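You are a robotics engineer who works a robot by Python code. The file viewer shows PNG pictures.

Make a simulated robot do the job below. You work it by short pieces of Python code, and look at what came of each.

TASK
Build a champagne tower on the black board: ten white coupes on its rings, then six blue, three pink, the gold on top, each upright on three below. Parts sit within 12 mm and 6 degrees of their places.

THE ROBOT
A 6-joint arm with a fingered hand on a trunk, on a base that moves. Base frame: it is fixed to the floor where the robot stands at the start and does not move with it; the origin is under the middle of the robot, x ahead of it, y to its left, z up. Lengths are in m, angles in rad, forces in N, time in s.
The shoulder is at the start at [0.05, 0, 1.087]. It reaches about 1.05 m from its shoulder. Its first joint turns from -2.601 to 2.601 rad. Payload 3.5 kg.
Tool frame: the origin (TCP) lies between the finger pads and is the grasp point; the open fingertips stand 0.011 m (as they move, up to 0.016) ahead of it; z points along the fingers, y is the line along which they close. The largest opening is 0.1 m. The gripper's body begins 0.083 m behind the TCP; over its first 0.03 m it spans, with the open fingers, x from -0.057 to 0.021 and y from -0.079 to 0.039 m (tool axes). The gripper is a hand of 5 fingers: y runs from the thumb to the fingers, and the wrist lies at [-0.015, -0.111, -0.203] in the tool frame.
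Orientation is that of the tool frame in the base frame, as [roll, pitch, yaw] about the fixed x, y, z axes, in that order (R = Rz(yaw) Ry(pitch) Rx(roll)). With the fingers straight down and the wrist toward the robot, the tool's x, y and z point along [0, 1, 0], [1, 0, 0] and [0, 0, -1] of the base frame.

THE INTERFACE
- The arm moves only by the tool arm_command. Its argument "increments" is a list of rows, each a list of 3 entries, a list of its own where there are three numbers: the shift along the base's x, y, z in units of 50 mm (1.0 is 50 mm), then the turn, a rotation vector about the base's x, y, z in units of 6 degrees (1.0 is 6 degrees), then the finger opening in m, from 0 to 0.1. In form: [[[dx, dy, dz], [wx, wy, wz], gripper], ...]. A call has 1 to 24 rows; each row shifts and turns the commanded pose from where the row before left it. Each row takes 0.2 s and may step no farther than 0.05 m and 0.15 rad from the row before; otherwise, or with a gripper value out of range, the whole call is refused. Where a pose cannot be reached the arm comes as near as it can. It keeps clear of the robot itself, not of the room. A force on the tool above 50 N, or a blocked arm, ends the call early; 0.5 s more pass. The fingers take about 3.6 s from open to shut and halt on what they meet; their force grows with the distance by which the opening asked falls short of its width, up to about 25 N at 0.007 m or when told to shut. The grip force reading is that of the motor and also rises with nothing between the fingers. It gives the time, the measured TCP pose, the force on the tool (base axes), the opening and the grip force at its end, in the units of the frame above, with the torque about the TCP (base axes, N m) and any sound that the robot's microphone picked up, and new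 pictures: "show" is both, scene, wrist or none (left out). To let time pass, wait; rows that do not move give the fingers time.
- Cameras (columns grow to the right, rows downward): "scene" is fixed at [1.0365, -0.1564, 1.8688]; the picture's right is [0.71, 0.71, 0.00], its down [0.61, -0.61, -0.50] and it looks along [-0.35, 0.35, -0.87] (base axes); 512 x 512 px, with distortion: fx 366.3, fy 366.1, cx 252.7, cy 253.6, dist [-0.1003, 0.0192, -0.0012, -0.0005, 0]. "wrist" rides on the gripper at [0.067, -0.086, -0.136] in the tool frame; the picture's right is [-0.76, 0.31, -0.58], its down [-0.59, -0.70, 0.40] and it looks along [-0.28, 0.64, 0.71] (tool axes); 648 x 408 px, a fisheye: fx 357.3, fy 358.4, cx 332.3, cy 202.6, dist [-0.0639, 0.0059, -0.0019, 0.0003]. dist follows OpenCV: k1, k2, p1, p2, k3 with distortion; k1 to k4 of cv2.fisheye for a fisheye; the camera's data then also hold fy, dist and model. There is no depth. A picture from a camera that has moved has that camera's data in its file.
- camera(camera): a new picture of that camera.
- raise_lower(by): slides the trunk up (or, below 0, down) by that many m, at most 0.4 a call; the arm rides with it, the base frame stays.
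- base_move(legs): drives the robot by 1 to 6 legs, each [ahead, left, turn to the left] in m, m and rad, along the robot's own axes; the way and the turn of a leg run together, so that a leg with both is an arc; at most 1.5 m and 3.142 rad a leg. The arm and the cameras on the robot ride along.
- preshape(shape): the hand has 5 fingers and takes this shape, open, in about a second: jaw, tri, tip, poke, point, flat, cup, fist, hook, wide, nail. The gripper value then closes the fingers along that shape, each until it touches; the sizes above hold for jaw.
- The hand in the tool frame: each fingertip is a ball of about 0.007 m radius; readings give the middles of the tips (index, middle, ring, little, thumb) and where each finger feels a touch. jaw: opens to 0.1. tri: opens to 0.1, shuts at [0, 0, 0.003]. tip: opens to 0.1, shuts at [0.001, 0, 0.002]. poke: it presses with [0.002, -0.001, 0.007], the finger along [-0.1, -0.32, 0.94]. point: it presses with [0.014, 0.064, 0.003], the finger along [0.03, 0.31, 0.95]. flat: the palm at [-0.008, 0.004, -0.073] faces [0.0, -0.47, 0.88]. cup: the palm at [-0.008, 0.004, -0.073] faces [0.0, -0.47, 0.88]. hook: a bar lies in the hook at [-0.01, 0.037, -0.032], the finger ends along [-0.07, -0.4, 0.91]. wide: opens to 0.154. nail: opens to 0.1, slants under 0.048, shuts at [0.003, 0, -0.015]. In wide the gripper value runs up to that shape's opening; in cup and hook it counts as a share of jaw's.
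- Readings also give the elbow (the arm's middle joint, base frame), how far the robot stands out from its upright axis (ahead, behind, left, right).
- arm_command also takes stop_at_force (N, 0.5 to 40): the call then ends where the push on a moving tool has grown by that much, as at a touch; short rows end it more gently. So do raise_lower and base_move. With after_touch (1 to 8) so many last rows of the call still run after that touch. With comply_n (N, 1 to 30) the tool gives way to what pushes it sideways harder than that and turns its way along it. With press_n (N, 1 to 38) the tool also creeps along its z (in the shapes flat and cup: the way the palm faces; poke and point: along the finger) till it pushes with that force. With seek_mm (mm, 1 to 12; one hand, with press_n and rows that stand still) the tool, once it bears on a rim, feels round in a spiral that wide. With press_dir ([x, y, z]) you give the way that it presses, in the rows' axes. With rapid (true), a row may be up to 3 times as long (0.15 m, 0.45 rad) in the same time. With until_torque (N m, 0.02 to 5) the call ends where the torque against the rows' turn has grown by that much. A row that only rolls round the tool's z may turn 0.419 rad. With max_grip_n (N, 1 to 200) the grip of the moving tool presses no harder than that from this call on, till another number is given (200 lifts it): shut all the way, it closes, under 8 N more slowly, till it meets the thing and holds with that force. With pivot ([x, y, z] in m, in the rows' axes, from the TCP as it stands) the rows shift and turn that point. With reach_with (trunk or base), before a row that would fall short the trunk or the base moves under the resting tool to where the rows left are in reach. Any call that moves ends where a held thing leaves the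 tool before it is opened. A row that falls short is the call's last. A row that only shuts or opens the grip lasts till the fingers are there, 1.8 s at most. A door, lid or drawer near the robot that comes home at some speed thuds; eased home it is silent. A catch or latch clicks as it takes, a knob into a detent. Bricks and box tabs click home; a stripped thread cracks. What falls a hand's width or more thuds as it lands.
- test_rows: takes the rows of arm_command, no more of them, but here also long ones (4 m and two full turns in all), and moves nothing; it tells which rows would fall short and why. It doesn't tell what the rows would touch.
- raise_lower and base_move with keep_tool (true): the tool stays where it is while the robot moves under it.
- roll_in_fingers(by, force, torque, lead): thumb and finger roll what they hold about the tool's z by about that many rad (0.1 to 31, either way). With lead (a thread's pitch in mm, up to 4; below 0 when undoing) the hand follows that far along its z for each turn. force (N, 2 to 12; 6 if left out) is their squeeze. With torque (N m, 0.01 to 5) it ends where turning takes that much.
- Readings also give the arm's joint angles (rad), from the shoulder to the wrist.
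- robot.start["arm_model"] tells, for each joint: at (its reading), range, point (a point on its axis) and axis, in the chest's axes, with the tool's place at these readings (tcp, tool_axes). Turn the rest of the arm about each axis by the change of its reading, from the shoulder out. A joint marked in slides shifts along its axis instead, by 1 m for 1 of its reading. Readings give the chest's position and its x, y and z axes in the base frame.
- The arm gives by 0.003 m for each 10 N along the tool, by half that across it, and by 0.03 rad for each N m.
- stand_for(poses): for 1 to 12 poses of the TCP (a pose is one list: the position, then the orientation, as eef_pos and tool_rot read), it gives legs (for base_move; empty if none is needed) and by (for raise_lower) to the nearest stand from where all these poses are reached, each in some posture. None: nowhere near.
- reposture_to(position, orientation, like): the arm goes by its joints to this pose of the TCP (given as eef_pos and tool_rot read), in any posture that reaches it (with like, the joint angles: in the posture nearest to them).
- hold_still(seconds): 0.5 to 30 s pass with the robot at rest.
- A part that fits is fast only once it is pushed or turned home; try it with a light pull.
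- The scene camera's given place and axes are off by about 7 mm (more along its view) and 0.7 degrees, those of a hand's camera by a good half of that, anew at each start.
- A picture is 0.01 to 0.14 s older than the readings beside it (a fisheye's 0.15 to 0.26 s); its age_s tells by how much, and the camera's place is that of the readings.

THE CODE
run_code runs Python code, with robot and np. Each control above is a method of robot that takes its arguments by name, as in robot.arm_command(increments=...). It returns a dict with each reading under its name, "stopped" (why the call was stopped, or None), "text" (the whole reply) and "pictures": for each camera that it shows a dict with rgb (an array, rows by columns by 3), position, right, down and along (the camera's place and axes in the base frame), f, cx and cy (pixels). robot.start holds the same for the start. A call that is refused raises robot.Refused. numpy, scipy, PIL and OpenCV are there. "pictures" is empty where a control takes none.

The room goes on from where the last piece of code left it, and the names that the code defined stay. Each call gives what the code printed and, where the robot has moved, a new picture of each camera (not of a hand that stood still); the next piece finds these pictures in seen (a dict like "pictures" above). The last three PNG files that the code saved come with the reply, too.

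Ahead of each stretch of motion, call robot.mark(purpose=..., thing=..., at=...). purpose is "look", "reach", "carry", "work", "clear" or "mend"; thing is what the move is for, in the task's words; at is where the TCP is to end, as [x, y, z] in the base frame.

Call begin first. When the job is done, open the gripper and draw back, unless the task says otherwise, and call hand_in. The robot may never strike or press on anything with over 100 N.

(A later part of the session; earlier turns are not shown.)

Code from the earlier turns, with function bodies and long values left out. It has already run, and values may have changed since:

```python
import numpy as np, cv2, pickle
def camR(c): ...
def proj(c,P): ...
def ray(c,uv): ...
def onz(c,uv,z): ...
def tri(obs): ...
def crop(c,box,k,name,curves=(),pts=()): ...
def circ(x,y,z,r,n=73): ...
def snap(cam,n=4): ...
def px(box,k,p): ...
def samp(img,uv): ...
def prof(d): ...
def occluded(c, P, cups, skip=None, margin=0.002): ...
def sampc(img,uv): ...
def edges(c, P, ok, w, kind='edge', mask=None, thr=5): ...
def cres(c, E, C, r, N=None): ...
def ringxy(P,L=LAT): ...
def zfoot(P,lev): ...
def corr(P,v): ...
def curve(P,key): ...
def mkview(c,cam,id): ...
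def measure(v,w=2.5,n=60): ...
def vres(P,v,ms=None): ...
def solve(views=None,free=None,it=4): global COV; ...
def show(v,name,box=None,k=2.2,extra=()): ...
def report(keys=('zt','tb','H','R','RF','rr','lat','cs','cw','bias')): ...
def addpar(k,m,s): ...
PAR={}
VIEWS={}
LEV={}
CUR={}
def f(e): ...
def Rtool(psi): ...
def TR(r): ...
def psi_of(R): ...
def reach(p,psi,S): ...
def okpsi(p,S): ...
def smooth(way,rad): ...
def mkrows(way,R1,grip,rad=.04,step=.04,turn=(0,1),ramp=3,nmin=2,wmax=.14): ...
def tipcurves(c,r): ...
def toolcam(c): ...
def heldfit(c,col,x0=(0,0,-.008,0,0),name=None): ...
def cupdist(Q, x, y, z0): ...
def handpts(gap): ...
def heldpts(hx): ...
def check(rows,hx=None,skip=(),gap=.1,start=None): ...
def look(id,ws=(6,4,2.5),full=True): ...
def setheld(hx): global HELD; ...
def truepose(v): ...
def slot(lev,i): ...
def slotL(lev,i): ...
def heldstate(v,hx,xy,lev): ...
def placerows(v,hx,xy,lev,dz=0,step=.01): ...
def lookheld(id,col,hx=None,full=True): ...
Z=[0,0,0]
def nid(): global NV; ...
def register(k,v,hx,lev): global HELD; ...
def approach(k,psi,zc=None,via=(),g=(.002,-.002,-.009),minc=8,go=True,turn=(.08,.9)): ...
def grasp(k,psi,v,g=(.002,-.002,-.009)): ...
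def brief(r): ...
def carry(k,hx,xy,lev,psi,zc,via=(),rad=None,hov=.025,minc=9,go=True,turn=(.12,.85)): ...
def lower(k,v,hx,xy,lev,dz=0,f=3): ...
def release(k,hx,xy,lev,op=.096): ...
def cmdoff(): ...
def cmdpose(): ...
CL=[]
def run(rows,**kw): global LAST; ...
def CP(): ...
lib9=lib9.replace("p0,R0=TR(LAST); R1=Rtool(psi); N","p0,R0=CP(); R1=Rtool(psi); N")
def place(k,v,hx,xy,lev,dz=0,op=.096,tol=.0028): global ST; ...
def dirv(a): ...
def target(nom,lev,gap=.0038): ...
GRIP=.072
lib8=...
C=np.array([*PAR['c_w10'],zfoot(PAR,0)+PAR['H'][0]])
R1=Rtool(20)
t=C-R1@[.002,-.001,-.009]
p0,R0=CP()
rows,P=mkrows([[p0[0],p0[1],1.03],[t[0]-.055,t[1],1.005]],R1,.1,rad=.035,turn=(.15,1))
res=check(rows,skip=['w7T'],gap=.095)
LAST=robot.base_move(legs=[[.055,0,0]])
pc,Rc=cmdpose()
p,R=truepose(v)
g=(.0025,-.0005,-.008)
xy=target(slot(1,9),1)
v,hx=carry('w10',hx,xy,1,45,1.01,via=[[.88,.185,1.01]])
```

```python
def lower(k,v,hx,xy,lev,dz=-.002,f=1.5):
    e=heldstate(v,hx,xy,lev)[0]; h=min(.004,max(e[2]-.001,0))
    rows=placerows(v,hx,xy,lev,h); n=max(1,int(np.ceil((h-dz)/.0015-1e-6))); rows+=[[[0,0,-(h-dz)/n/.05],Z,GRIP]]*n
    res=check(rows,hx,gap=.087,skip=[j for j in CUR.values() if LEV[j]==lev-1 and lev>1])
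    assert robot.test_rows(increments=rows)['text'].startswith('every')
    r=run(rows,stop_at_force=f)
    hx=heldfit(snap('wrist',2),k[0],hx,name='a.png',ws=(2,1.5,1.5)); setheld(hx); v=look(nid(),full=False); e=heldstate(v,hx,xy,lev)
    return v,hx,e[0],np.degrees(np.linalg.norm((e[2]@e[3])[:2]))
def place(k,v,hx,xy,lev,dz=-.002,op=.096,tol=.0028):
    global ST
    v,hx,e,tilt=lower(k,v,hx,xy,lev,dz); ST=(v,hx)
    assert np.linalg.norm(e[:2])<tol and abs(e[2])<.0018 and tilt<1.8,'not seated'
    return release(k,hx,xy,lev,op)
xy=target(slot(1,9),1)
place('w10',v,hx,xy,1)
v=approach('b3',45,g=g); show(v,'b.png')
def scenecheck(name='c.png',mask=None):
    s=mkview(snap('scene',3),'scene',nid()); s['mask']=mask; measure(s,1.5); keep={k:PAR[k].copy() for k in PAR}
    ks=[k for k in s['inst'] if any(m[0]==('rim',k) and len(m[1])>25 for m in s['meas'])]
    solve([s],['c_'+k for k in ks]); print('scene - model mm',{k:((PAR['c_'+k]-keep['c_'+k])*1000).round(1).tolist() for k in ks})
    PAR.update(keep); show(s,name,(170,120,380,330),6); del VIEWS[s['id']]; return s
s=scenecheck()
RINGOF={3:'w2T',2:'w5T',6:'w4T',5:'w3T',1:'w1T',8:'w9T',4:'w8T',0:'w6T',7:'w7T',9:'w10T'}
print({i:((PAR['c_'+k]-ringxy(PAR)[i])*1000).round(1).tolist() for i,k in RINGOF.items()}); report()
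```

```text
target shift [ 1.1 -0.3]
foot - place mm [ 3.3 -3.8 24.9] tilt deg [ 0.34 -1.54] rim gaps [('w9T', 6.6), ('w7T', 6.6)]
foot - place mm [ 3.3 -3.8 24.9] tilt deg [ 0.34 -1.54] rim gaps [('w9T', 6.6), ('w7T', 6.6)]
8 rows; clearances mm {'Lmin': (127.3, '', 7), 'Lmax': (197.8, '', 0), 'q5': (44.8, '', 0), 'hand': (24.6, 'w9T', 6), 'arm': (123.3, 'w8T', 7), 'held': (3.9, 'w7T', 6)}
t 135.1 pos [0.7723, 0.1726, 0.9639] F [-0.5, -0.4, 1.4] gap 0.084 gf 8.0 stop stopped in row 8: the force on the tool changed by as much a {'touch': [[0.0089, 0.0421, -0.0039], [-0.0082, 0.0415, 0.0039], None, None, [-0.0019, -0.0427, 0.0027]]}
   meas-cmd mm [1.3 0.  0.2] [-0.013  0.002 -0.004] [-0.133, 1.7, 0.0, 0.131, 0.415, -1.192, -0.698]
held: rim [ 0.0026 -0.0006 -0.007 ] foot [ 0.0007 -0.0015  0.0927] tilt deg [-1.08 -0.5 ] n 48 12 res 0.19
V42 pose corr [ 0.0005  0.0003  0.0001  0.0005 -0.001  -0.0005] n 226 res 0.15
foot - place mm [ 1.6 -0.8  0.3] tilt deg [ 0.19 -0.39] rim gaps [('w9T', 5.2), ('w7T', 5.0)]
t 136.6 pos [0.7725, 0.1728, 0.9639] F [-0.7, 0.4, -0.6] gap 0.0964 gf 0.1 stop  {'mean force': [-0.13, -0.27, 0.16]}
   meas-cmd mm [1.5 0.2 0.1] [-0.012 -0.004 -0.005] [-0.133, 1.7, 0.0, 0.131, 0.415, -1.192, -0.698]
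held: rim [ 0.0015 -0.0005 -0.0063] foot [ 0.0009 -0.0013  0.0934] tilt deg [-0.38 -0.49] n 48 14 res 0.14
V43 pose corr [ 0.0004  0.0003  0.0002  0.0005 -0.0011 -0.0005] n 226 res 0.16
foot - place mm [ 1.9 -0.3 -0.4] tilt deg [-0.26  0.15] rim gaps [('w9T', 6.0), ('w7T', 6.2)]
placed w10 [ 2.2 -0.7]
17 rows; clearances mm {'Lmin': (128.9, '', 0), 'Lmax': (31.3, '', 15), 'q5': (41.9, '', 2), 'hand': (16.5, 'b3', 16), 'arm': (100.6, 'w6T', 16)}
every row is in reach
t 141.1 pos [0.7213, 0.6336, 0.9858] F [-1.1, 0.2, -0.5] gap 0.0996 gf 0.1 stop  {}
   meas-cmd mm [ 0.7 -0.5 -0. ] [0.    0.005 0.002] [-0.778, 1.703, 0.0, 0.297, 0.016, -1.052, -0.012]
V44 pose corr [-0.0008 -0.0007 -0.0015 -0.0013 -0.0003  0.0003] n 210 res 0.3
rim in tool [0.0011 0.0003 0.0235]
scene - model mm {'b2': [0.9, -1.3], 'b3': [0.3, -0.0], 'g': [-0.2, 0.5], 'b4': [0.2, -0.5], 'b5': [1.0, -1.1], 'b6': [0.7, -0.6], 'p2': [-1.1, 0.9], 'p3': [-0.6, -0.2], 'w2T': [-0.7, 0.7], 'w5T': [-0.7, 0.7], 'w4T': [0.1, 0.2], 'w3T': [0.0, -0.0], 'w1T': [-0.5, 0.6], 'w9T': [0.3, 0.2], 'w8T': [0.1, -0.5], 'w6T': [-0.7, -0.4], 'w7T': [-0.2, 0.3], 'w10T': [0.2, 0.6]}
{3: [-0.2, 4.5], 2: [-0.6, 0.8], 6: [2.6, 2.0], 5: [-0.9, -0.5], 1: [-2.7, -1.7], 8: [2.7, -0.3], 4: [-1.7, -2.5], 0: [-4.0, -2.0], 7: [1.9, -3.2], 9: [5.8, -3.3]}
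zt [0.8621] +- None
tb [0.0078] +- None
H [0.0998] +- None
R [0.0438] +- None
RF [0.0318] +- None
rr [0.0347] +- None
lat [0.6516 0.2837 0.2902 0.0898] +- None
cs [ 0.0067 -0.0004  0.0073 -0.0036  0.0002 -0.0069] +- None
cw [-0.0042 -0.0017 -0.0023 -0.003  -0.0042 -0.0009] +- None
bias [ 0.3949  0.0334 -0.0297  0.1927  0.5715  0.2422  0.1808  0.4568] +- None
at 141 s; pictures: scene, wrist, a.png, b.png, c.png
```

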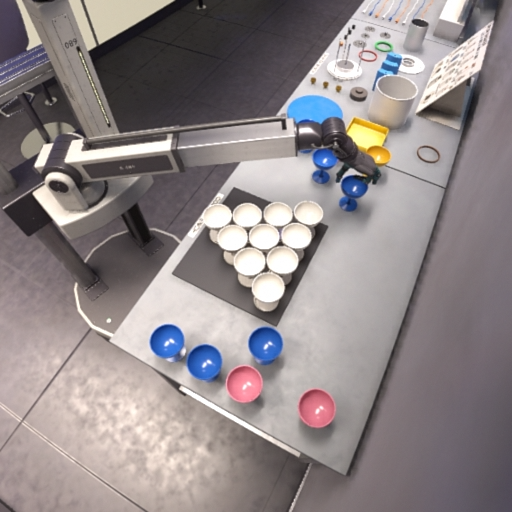

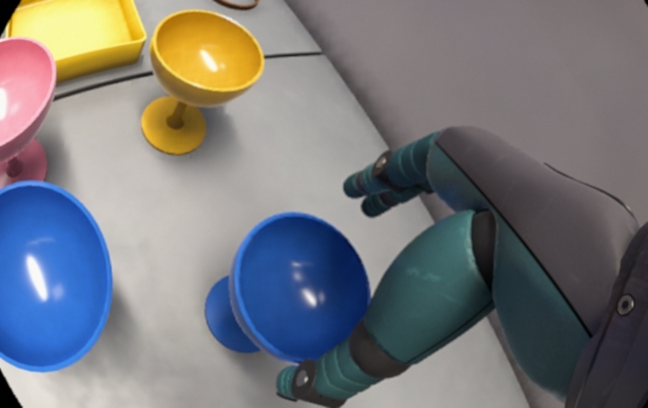

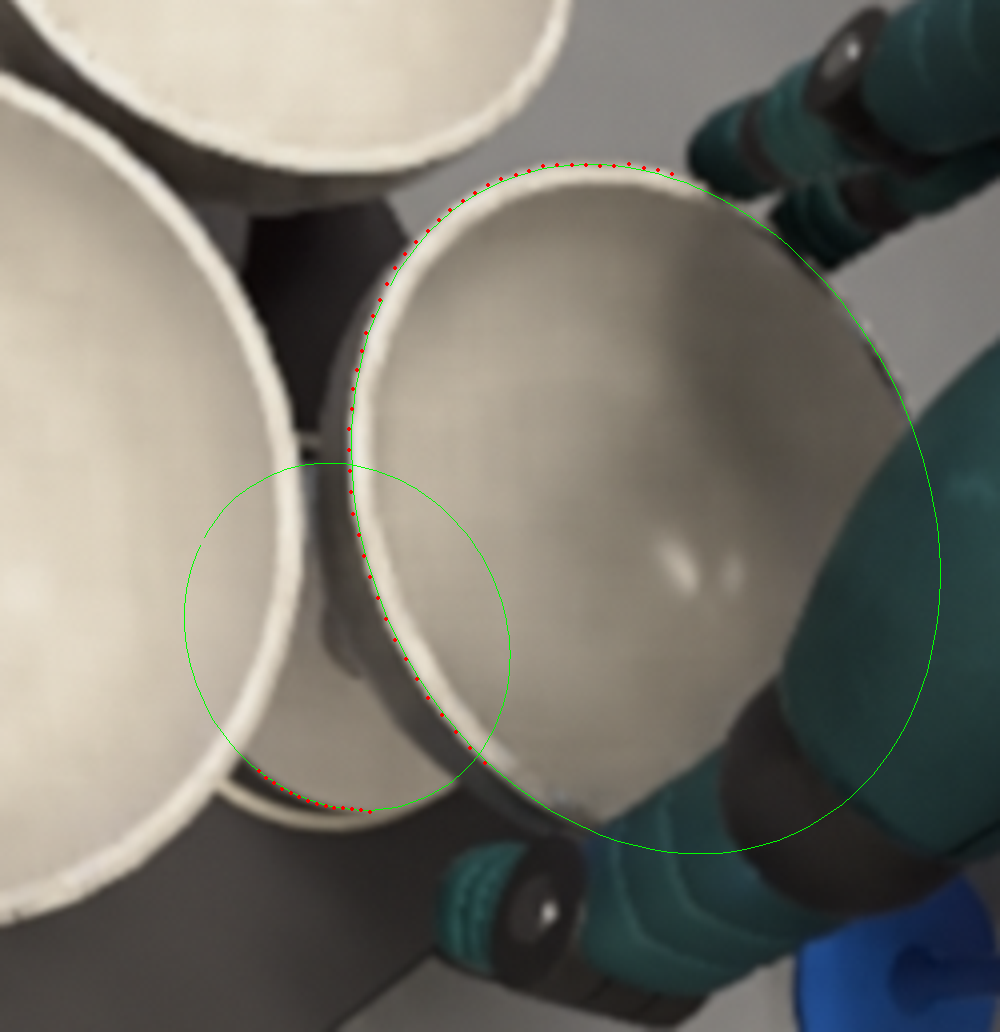

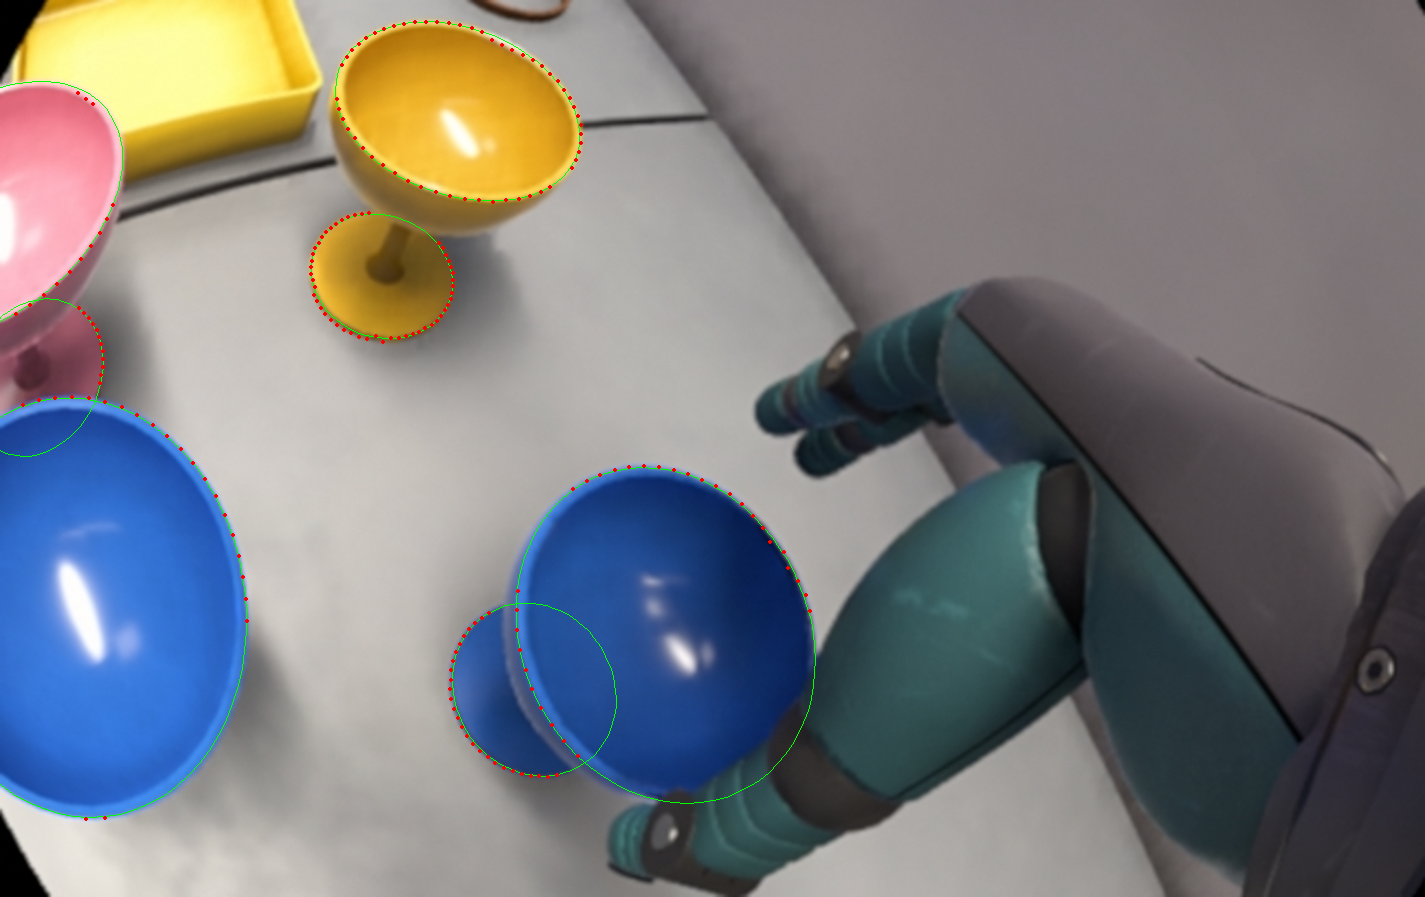

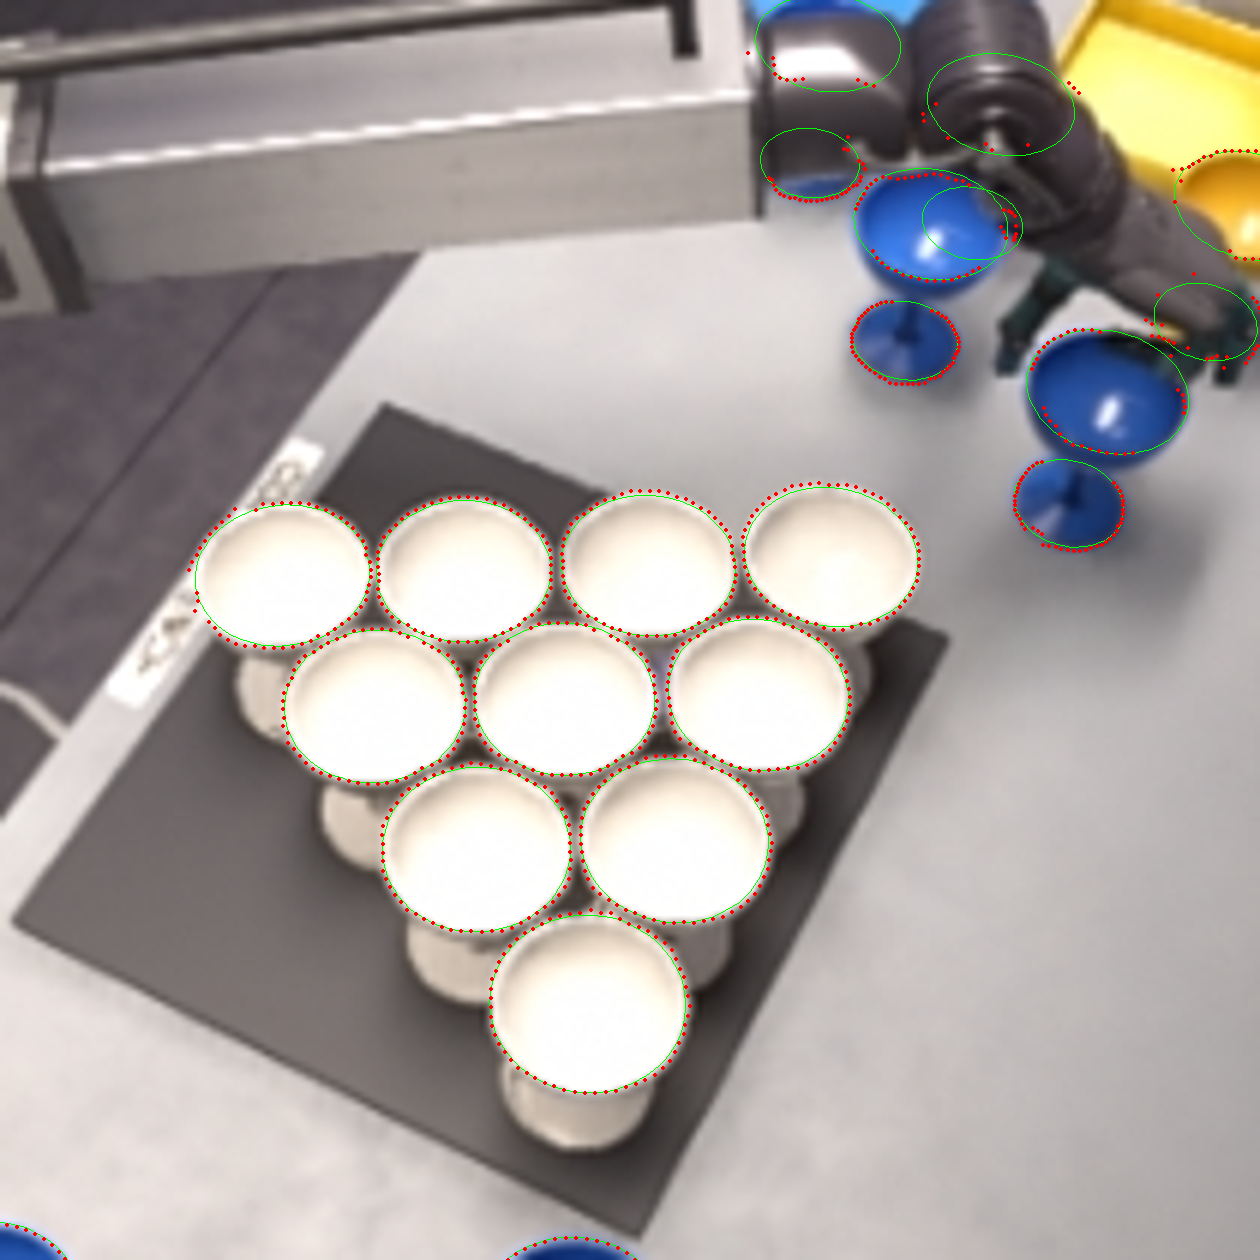

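```python
hx=grasp('b3',45,v,g=g)
TRI=dict(A=(3,2,6),B=(6,5,8),C=(8,7,9),D=(2,1,5),E=(5,4,7),F=(1,0,4))
for s_,t_ in TRI.items(): print(s_,slot(2,t_),((np.mean([PAR['c_'+RINGOF[i]] for i in t_],0)-slot(2,t_))*1000).round(1))
xy=slot(2,TRI['A'])
robot.mark(purpose='carry',thing='blue coupe',at=[*map(float,xy),1.062])
LAST=robot.raise_lower(by=.12); brief(LAST); print(LAST['chest position'],LAST['trunk travel left (down, up)'])
pc,Rc=cmdpose(); CL.append(([[Z,Z,GRIP]],pc,Rc,LAST)); print(pc)
FK='b'
hx=heldfit(snap('wrist',2),'b',hx,name='c.png',ws=(3.5,2.5,2))
v,hx=carry('b3',hx,xy,2,30,1.11,rad=[.03,.04]); show(v,'b.png')
```

```text
4 rows; clearances mm {'Lmin': (293.6, '', 3), 'Lmax': (35.1, '', 0), 'q5': (54.8, '', 0), 'hand': (76.7, 'b2', 3), 'arm': (84.9, 'w6T', 3)}
t 143.7 pos [0.7221, 0.634, 0.9544] F [0.6, 0.4, -0.5] gap 0.0774 gf 8.3 stop  {'mean force': [0.03, -0.21, 0.15], 'touch': [[0.0072, 0.0421, -0.0046], [-0.0065, 0.0419, 0.0038], None, None, [-0.0001, -0.0424, 0.0027]]}
   meas-cmd mm [0.3 0.2 0.3] [-0.001 -0.007  0.005] [-0.78, 1.663, 0.0, 0.295, 0.002, -1.012, -0.003]
held: rim [ 0.003 -0.    -0.007] foot [ 0.0034 -0.0011  0.0927] tilt deg [ 0.26 -0.59] n 39 62 res 0.2
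A [0.6761 0.3868] [0.1 0.2]
B [0.7024 0.2988] [0.4 0.1]
C [0.7287 0.2109] [ 1.8 -0.7]
D [0.6131 0.3201] [-0.5 -1.2]
E [0.6394 0.2321] [ 0.  -0.9]
F [0.55   0.2534] [-0.6 -1.4]
t 145.7 pos [0.7226, 0.6344, 1.0746] F [-0.3, -0.5, -0.4] gap 0.0834 gf 8.3 stop  {'touch': [[0.0083, 0.0409, -0.0039], [-0.0071, 0.0425, 0.0037], None, None, [0.0003, -0.0435, 0.0029]]}
[0.0544, 0.0029, 1.2074] [-0.702, 0.008]
[0.7219 0.6342 1.0751]
held: rim [ 0.0031 -0.0003 -0.0069] foot [ 0.0005 -0.0008  0.0928] tilt deg [-1.46 -0.29] n 41 53 res 0.15
12 rows; clearances mm {'Lmin': (102.4, '', 11), 'Lmax': (37.0, '', 0), 'q5': (51.7, '', 8), 'hand': (107.1, 'w2T', 11), 'arm': (200.5, 'w6T', 0), 'held': (25.0, 'w2T', 11)}
every row is in reach
t 148.5 pos [0.677, 0.385, 1.0877] F [1.0, -0.7, -1.2] gap 0.0828 gf 7.9 stop  {'touch': [[0.0085, 0.0412, -0.0043], [-0.0067, 0.0414, 0.0034], None, None, [0.0008, -0.0427, 0.0029]]}
   meas-cmd mm [-0.3 -1.7  0.3] [-0.006 -0.007  0.008] [-0.576, 1.714, 0.0, 0.105, -0.031, -1.07, 0.056]
held: rim [ 0.0032 -0.0001 -0.0068] foot [ 0.0009 -0.0008  0.093 ] tilt deg [-1.28 -0.38] n 35 54 res 0.14
V46 pose corr [-0.      0.0001  0.0004  0.0026  0.001   0.0001] n 212 res 0.27
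foot - place mm [-0.1  0.2 24.7] tilt deg [ 0.3  -1.19] rim gaps []
at 149 s; pictures: scene, wrist, c.png, a.png, b.png
```

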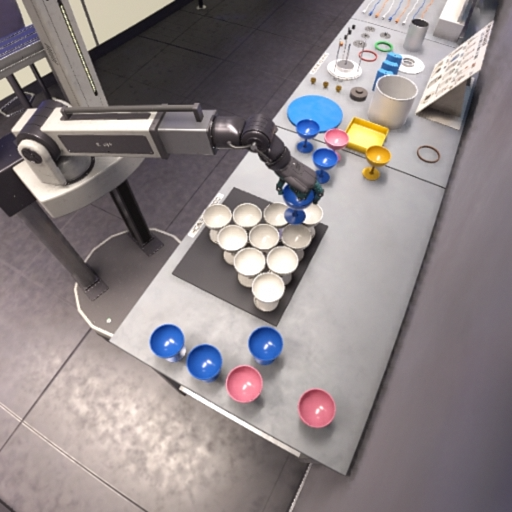

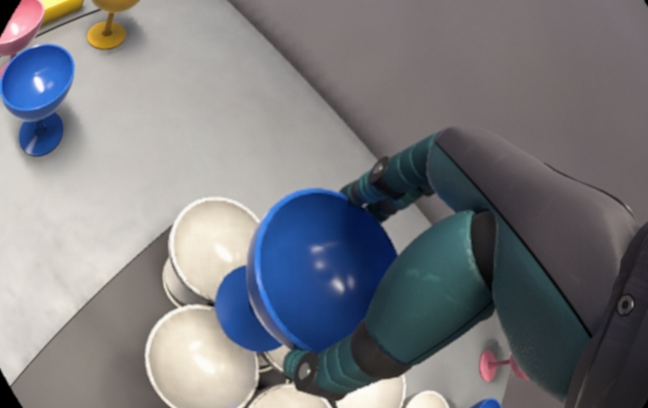

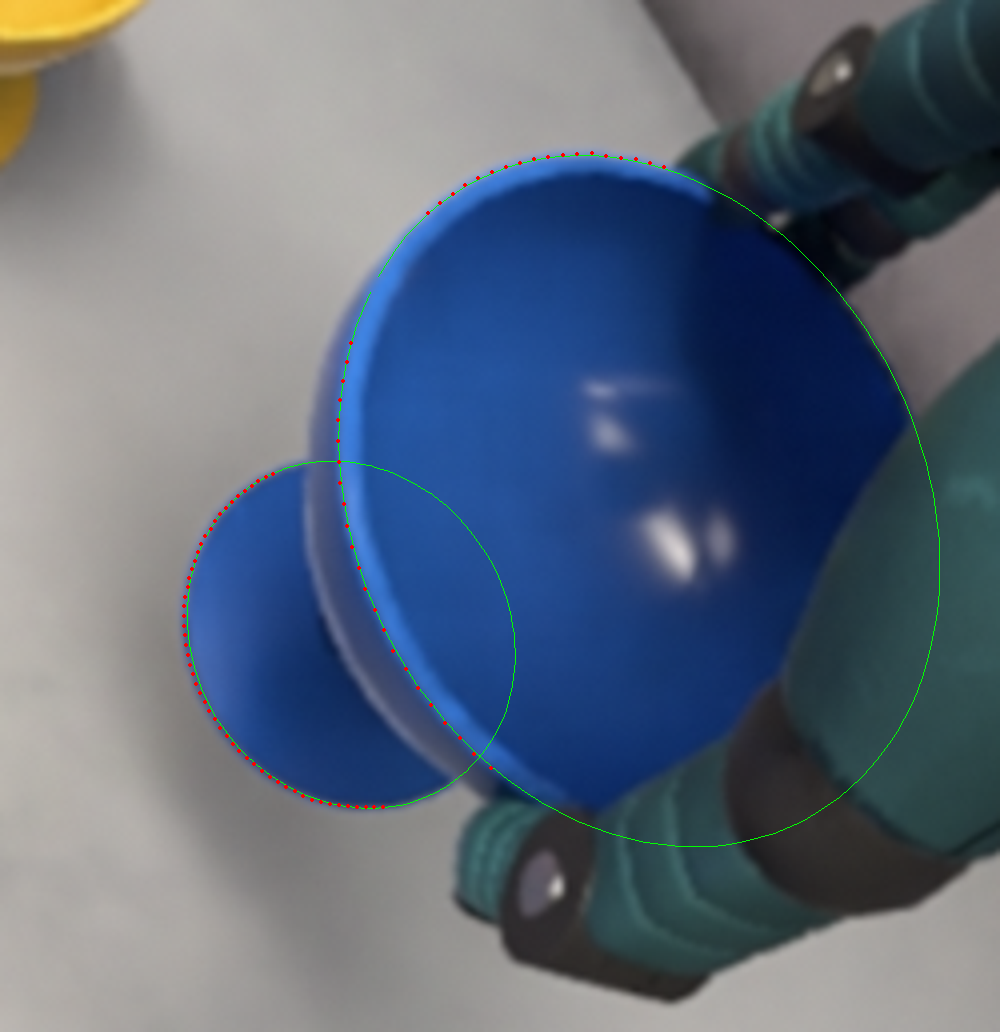

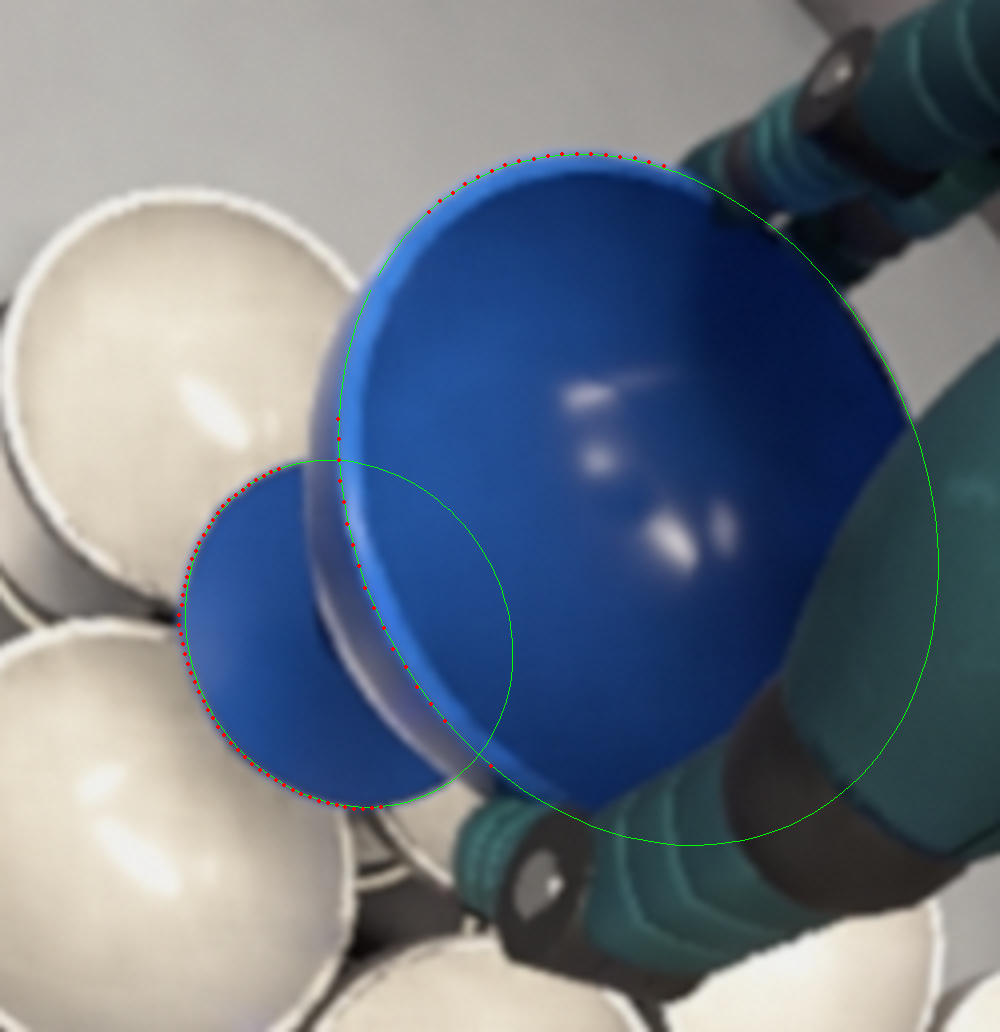

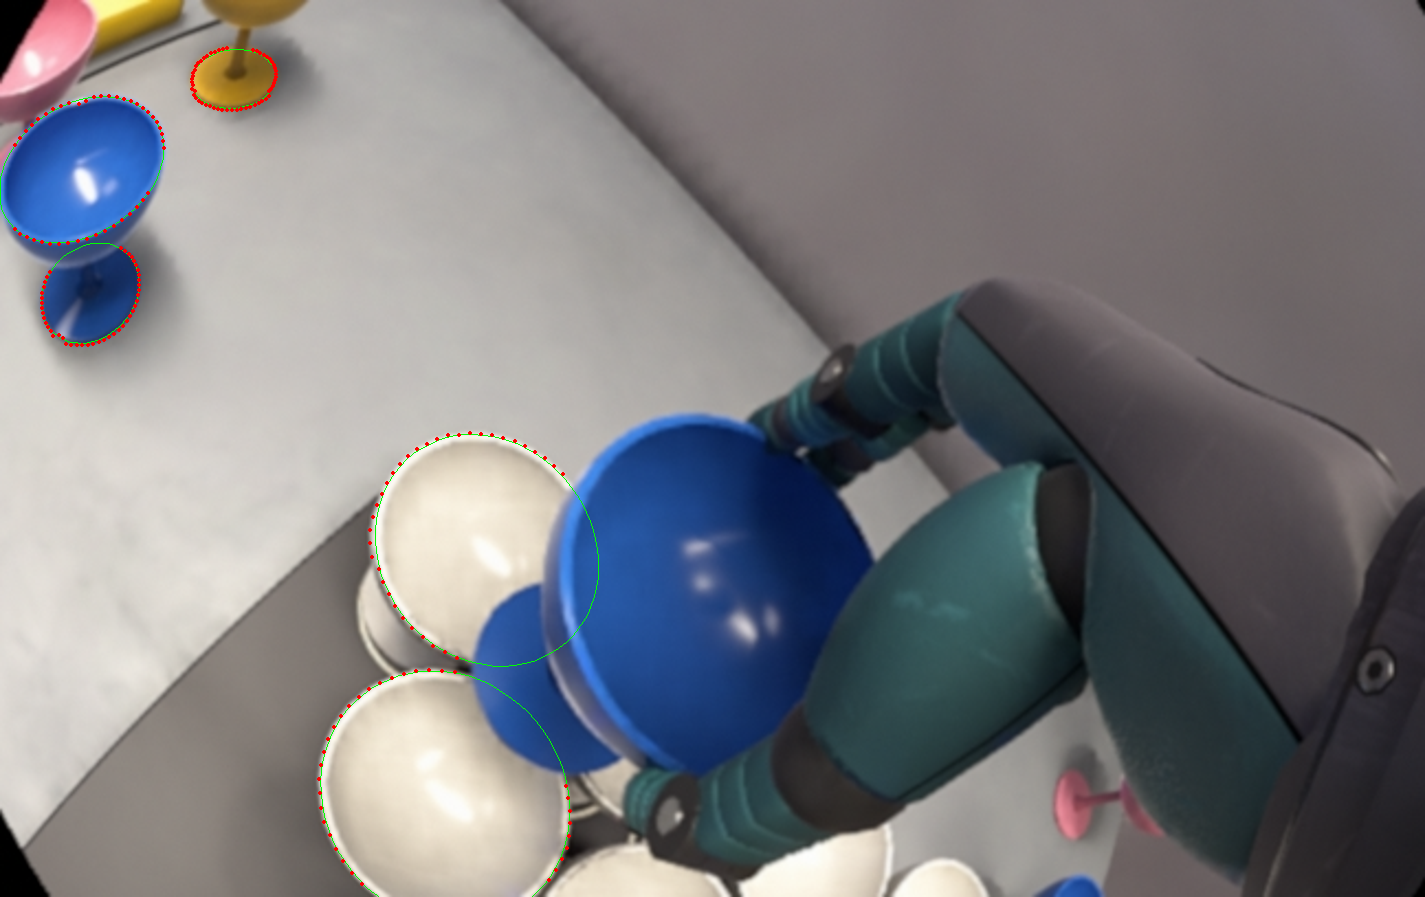

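```python
v,hx,e,tilt=lower('b3',v,hx,xy,2); show(v,'b.png')
```

```text
foot - place mm [-0.1  0.2 24.7] tilt deg [ 0.3  -1.19] rim gaps []
foot - place mm [-0.1  0.2 24.7] tilt deg [ 0.3  -1.19] rim gaps []
8 rows; clearances mm {'Lmin': (98.1, '', 7), 'Lmax': (227.8, '', 0), 'q5': (53.7, '', 0), 'hand': (254.2, 'b2', 7), 'arm': (378.5, 'b4', 7)}
t 150.9 pos [0.6777, 0.3865, 1.063] F [-0.5, 0.5, 0.6] gap 0.0825 gf 8.0 stop stopped in row 8: the force on the tool changed by as much a {'touch': [[0.0084, 0.0404, -0.0047], [-0.006, 0.0421, 0.004], None, None, [0.0, -0.043, 0.0027]]}
   meas-cmd mm [-0.1  2.1  0.1] [-0.007 -0.007  0.006] [-0.571, 1.672, 0.0, 0.099, -0.012, -1.023, 0.052]
held: rim [ 0.0029 -0.0001 -0.007 ] foot [ 0.0006 -0.0008  0.0928] tilt deg [-1.32 -0.43] n 34 54 res 0.16
V47 pose corr [ 0.0012 -0.      0.0002  0.0015 -0.0016  0.0008] n 192 res 0.26
foot - place mm [-0.2  0.   0. ] tilt deg [ 0.03 -0.32] rim gaps []
at 151 s; pictures: scene, wrist, a.png, b.png
```

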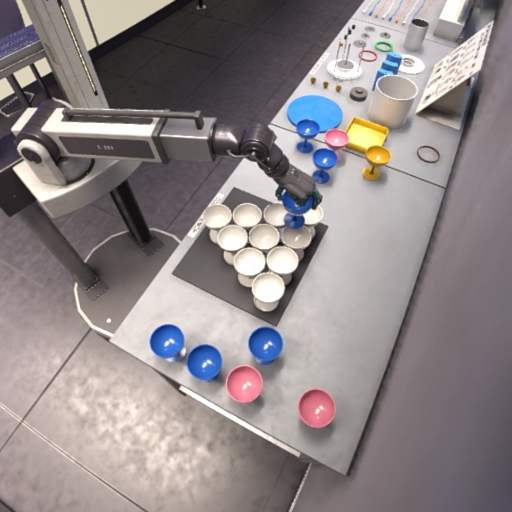

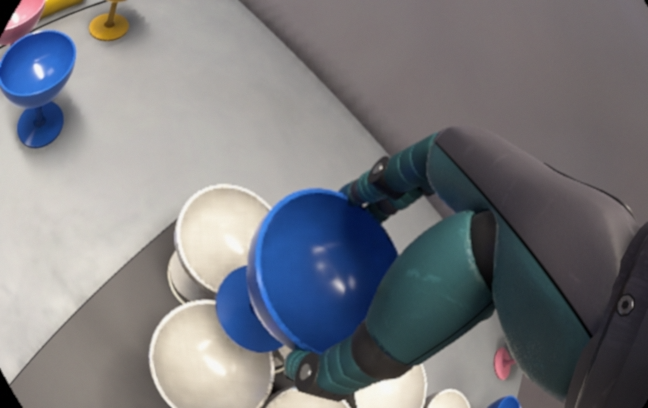

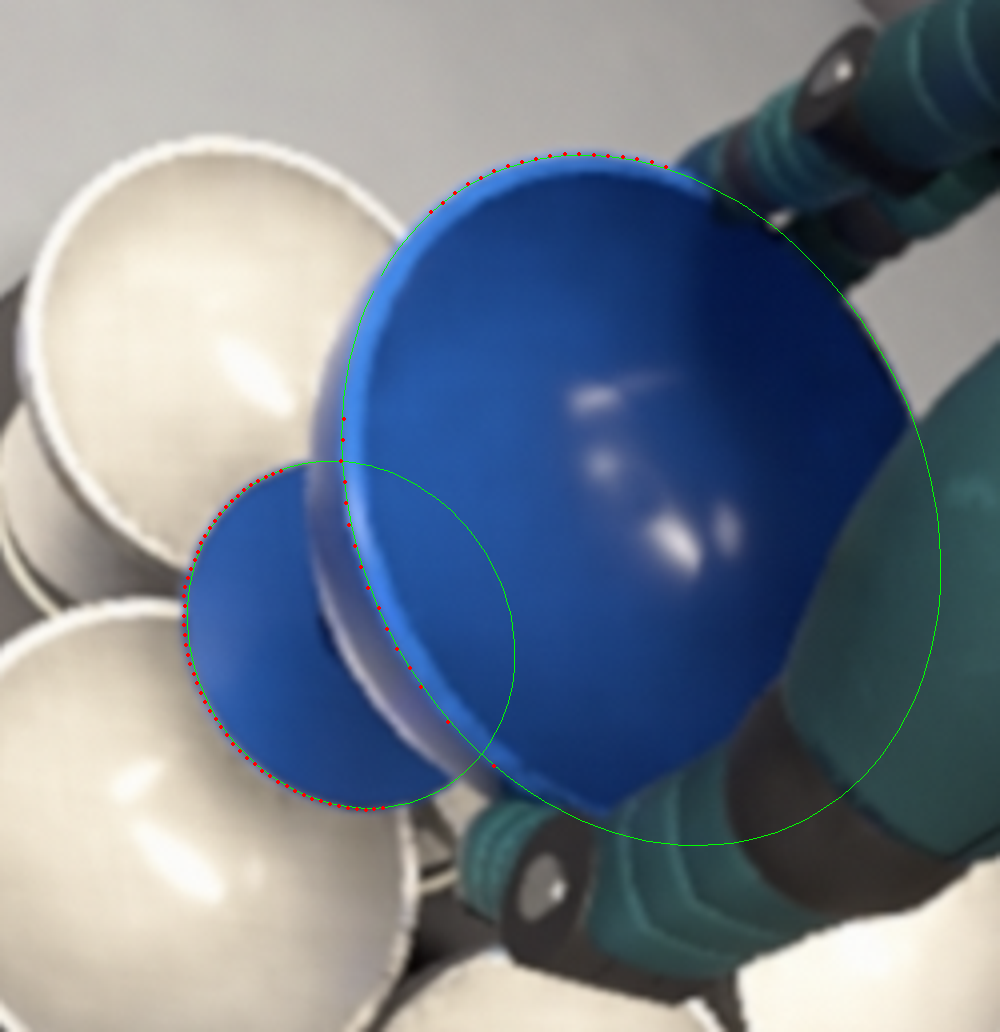

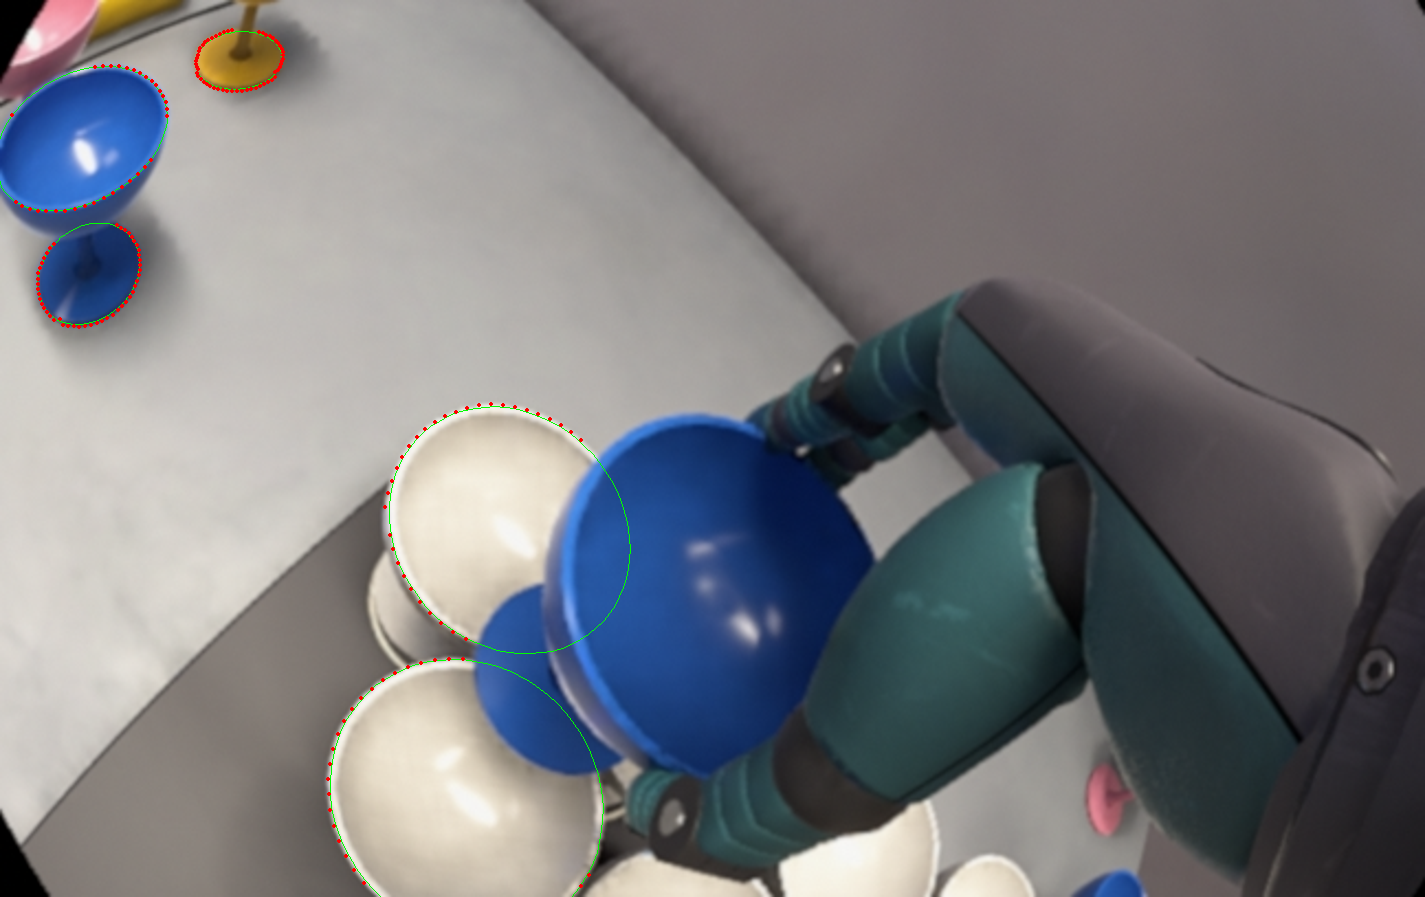

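```python
lib8=lib8.replace("[t[0],t[1],via[-1][2] if len(via) else zc],t+[0,0,.032]]","[t[0],t[1],t[2]+.085],t+[0,0,.032]]").replace("[max(.03,min(.09,(via[-1][2] if len(via) else zc)-t[2]-.04))]","[.048]").replace("(.002,-.001,-.009)","(.0025,-.0005,-.008)"); exec(lib8)
src=lib9[:lib9.index('def lower')].replace("turn=(.12,.85)):","turn=(.12,.85),z1=None):").replace("z1=via[0][2] if len(via) else zc","z1=z1 or (via[0][2] if len(via) else zc)"); exec(src)
release('b3',hx,xy,2)
v=approach('b2',5,via=[[.63,.51,1.125]]); hx=grasp('b2',5,v)
xy=target(slot(2,TRI['D']),2)
v,hx=carry('b2',hx,xy,2,-28,1.112,via=[[.565,.42,1.112]],rad=[.11,.07,.025]); show(v,'b.png')
```

```text
t 152.4 pos [0.6777, 0.3844, 1.0634] F [-0.1, -0.6, -0.5] gap 0.0977 gf 0.1 stop  {'mean force': [0.08, 0.12, 0.26]}
   meas-cmd mm [-0.1 -0.   0.5] [-0.001  0.003  0.008] [-0.569, 1.67, 0.0, 0.101, -0.012, -1.023, 0.051]
held: rim [ 0.0032 -0.0002 -0.0071] foot [ 0.0014 -0.0004  0.0927] tilt deg [-1.07 -0.16] n 34 54 res 0.15
V48 pose corr [ 0.     -0.0013 -0.0004 -0.      0.0004  0.0001] n 195 res 0.26
foot - place mm [ 0.3  0.6 -0.2] tilt deg [-0.04 -0.04] rim gaps []
placed b3 [0.4 0.7]
13 rows; clearances mm {'Lmin': (99.2, '', 0), 'Lmax': (80.7, '', 12), 'q5': (43.8, '', 9), 'hand': (16.5, 'b2', 12), 'arm': (194.7, 'w6T', 0)}
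every row is in reach
t 155.4 pos [0.5743, 0.6636, 0.985] F [-0.2, -0.5, 0.3] gap 0.1 gf 0.0 stop  {}
   meas-cmd mm [ 0.6  1.3 -1.5] [-0.007 -0.001 -0.001] [-1.056, 1.545, 0.0, 0.251, -0.562, -1.201, 1.087]
V49 pose corr [ 0.001  -0.0005  0.0011 -0.0026 -0.0027  0.0001] n 201 res 0.3
rim in tool [ 0.0021 -0.0005  0.0247]
4 rows; clearances mm {'Lmin': (248.6, '', 0), 'Lmax': (81.1, '', 3), 'q5': (46.1, '', 0), 'hand': (63.9, 'b1', 3), 'arm': (173.1, 'b1', 3)}
t 157.9 pos [0.5731, 0.6602, 0.9551] F [-0.2, -0.3, 0.5] gap 0.0834 gf 7.7 stop  {'mean force': [0.32, -0.16, 0.38], 'touch': [[0.008, 0.0425, -0.0047], [-0.0074, 0.0402, 0.0033], None, None, [0.0007, -0.0438, 0.0029]]}
   meas-cmd mm [-0.7 -2.   1.2] [-0.015 -0.002 -0.001] [-1.054, 1.504, 0.0, 0.25, -0.564, -1.162, 1.108]
held: rim [ 0.0042 -0.0001 -0.0081] foot [0.0036 0.0002 0.0918] tilt deg [-0.33  0.17] n 40 60 res 0.13
target shift [0. 0.]
18 rows; clearances mm {'Lmin': (55.8, '', 17), 'Lmax': (81.3, '', 0), 'q5': (25.0, '', 13), 'hand': (34.8, 'b3T', 12), 'arm': (174.6, 'b1', 0), 'held': (13.3, 'b3T', 17)}
every row is in reach
t 161.9 pos [0.6094, 0.3131, 1.0879] F [0.2, -0.2, -0.1] gap 0.0792 gf 7.9 stop  {'touch': [[0.0072, 0.0437, -0.0058], [-0.0073, 0.0411, 0.0025], None, None, [0.0007, -0.0438, 0.0035]]}
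   meas-cmd mm [ 0.8 -0.8  1.2] [-0.007  0.005  0.008] [-0.717, 1.726, 0.0, 0.058, -0.595, -1.475, 1.185]
held: rim [ 0.0039  0.0001 -0.0082] foot [0.0051 0.0012 0.0917] tilt deg [0.73 0.63] n 37 61 res 0.18
V50 pose corr [ 0.0003  0.0003  0.001   0.0008 -0.0005  0.0001] n 260 res 0.24
foot - place mm [-0.8 -2.3 26.3] tilt deg [0.92 0.54] rim gaps [('b3T', 9.0)]
at 162 s; pictures: scene, wrist, a.png, b.png
```

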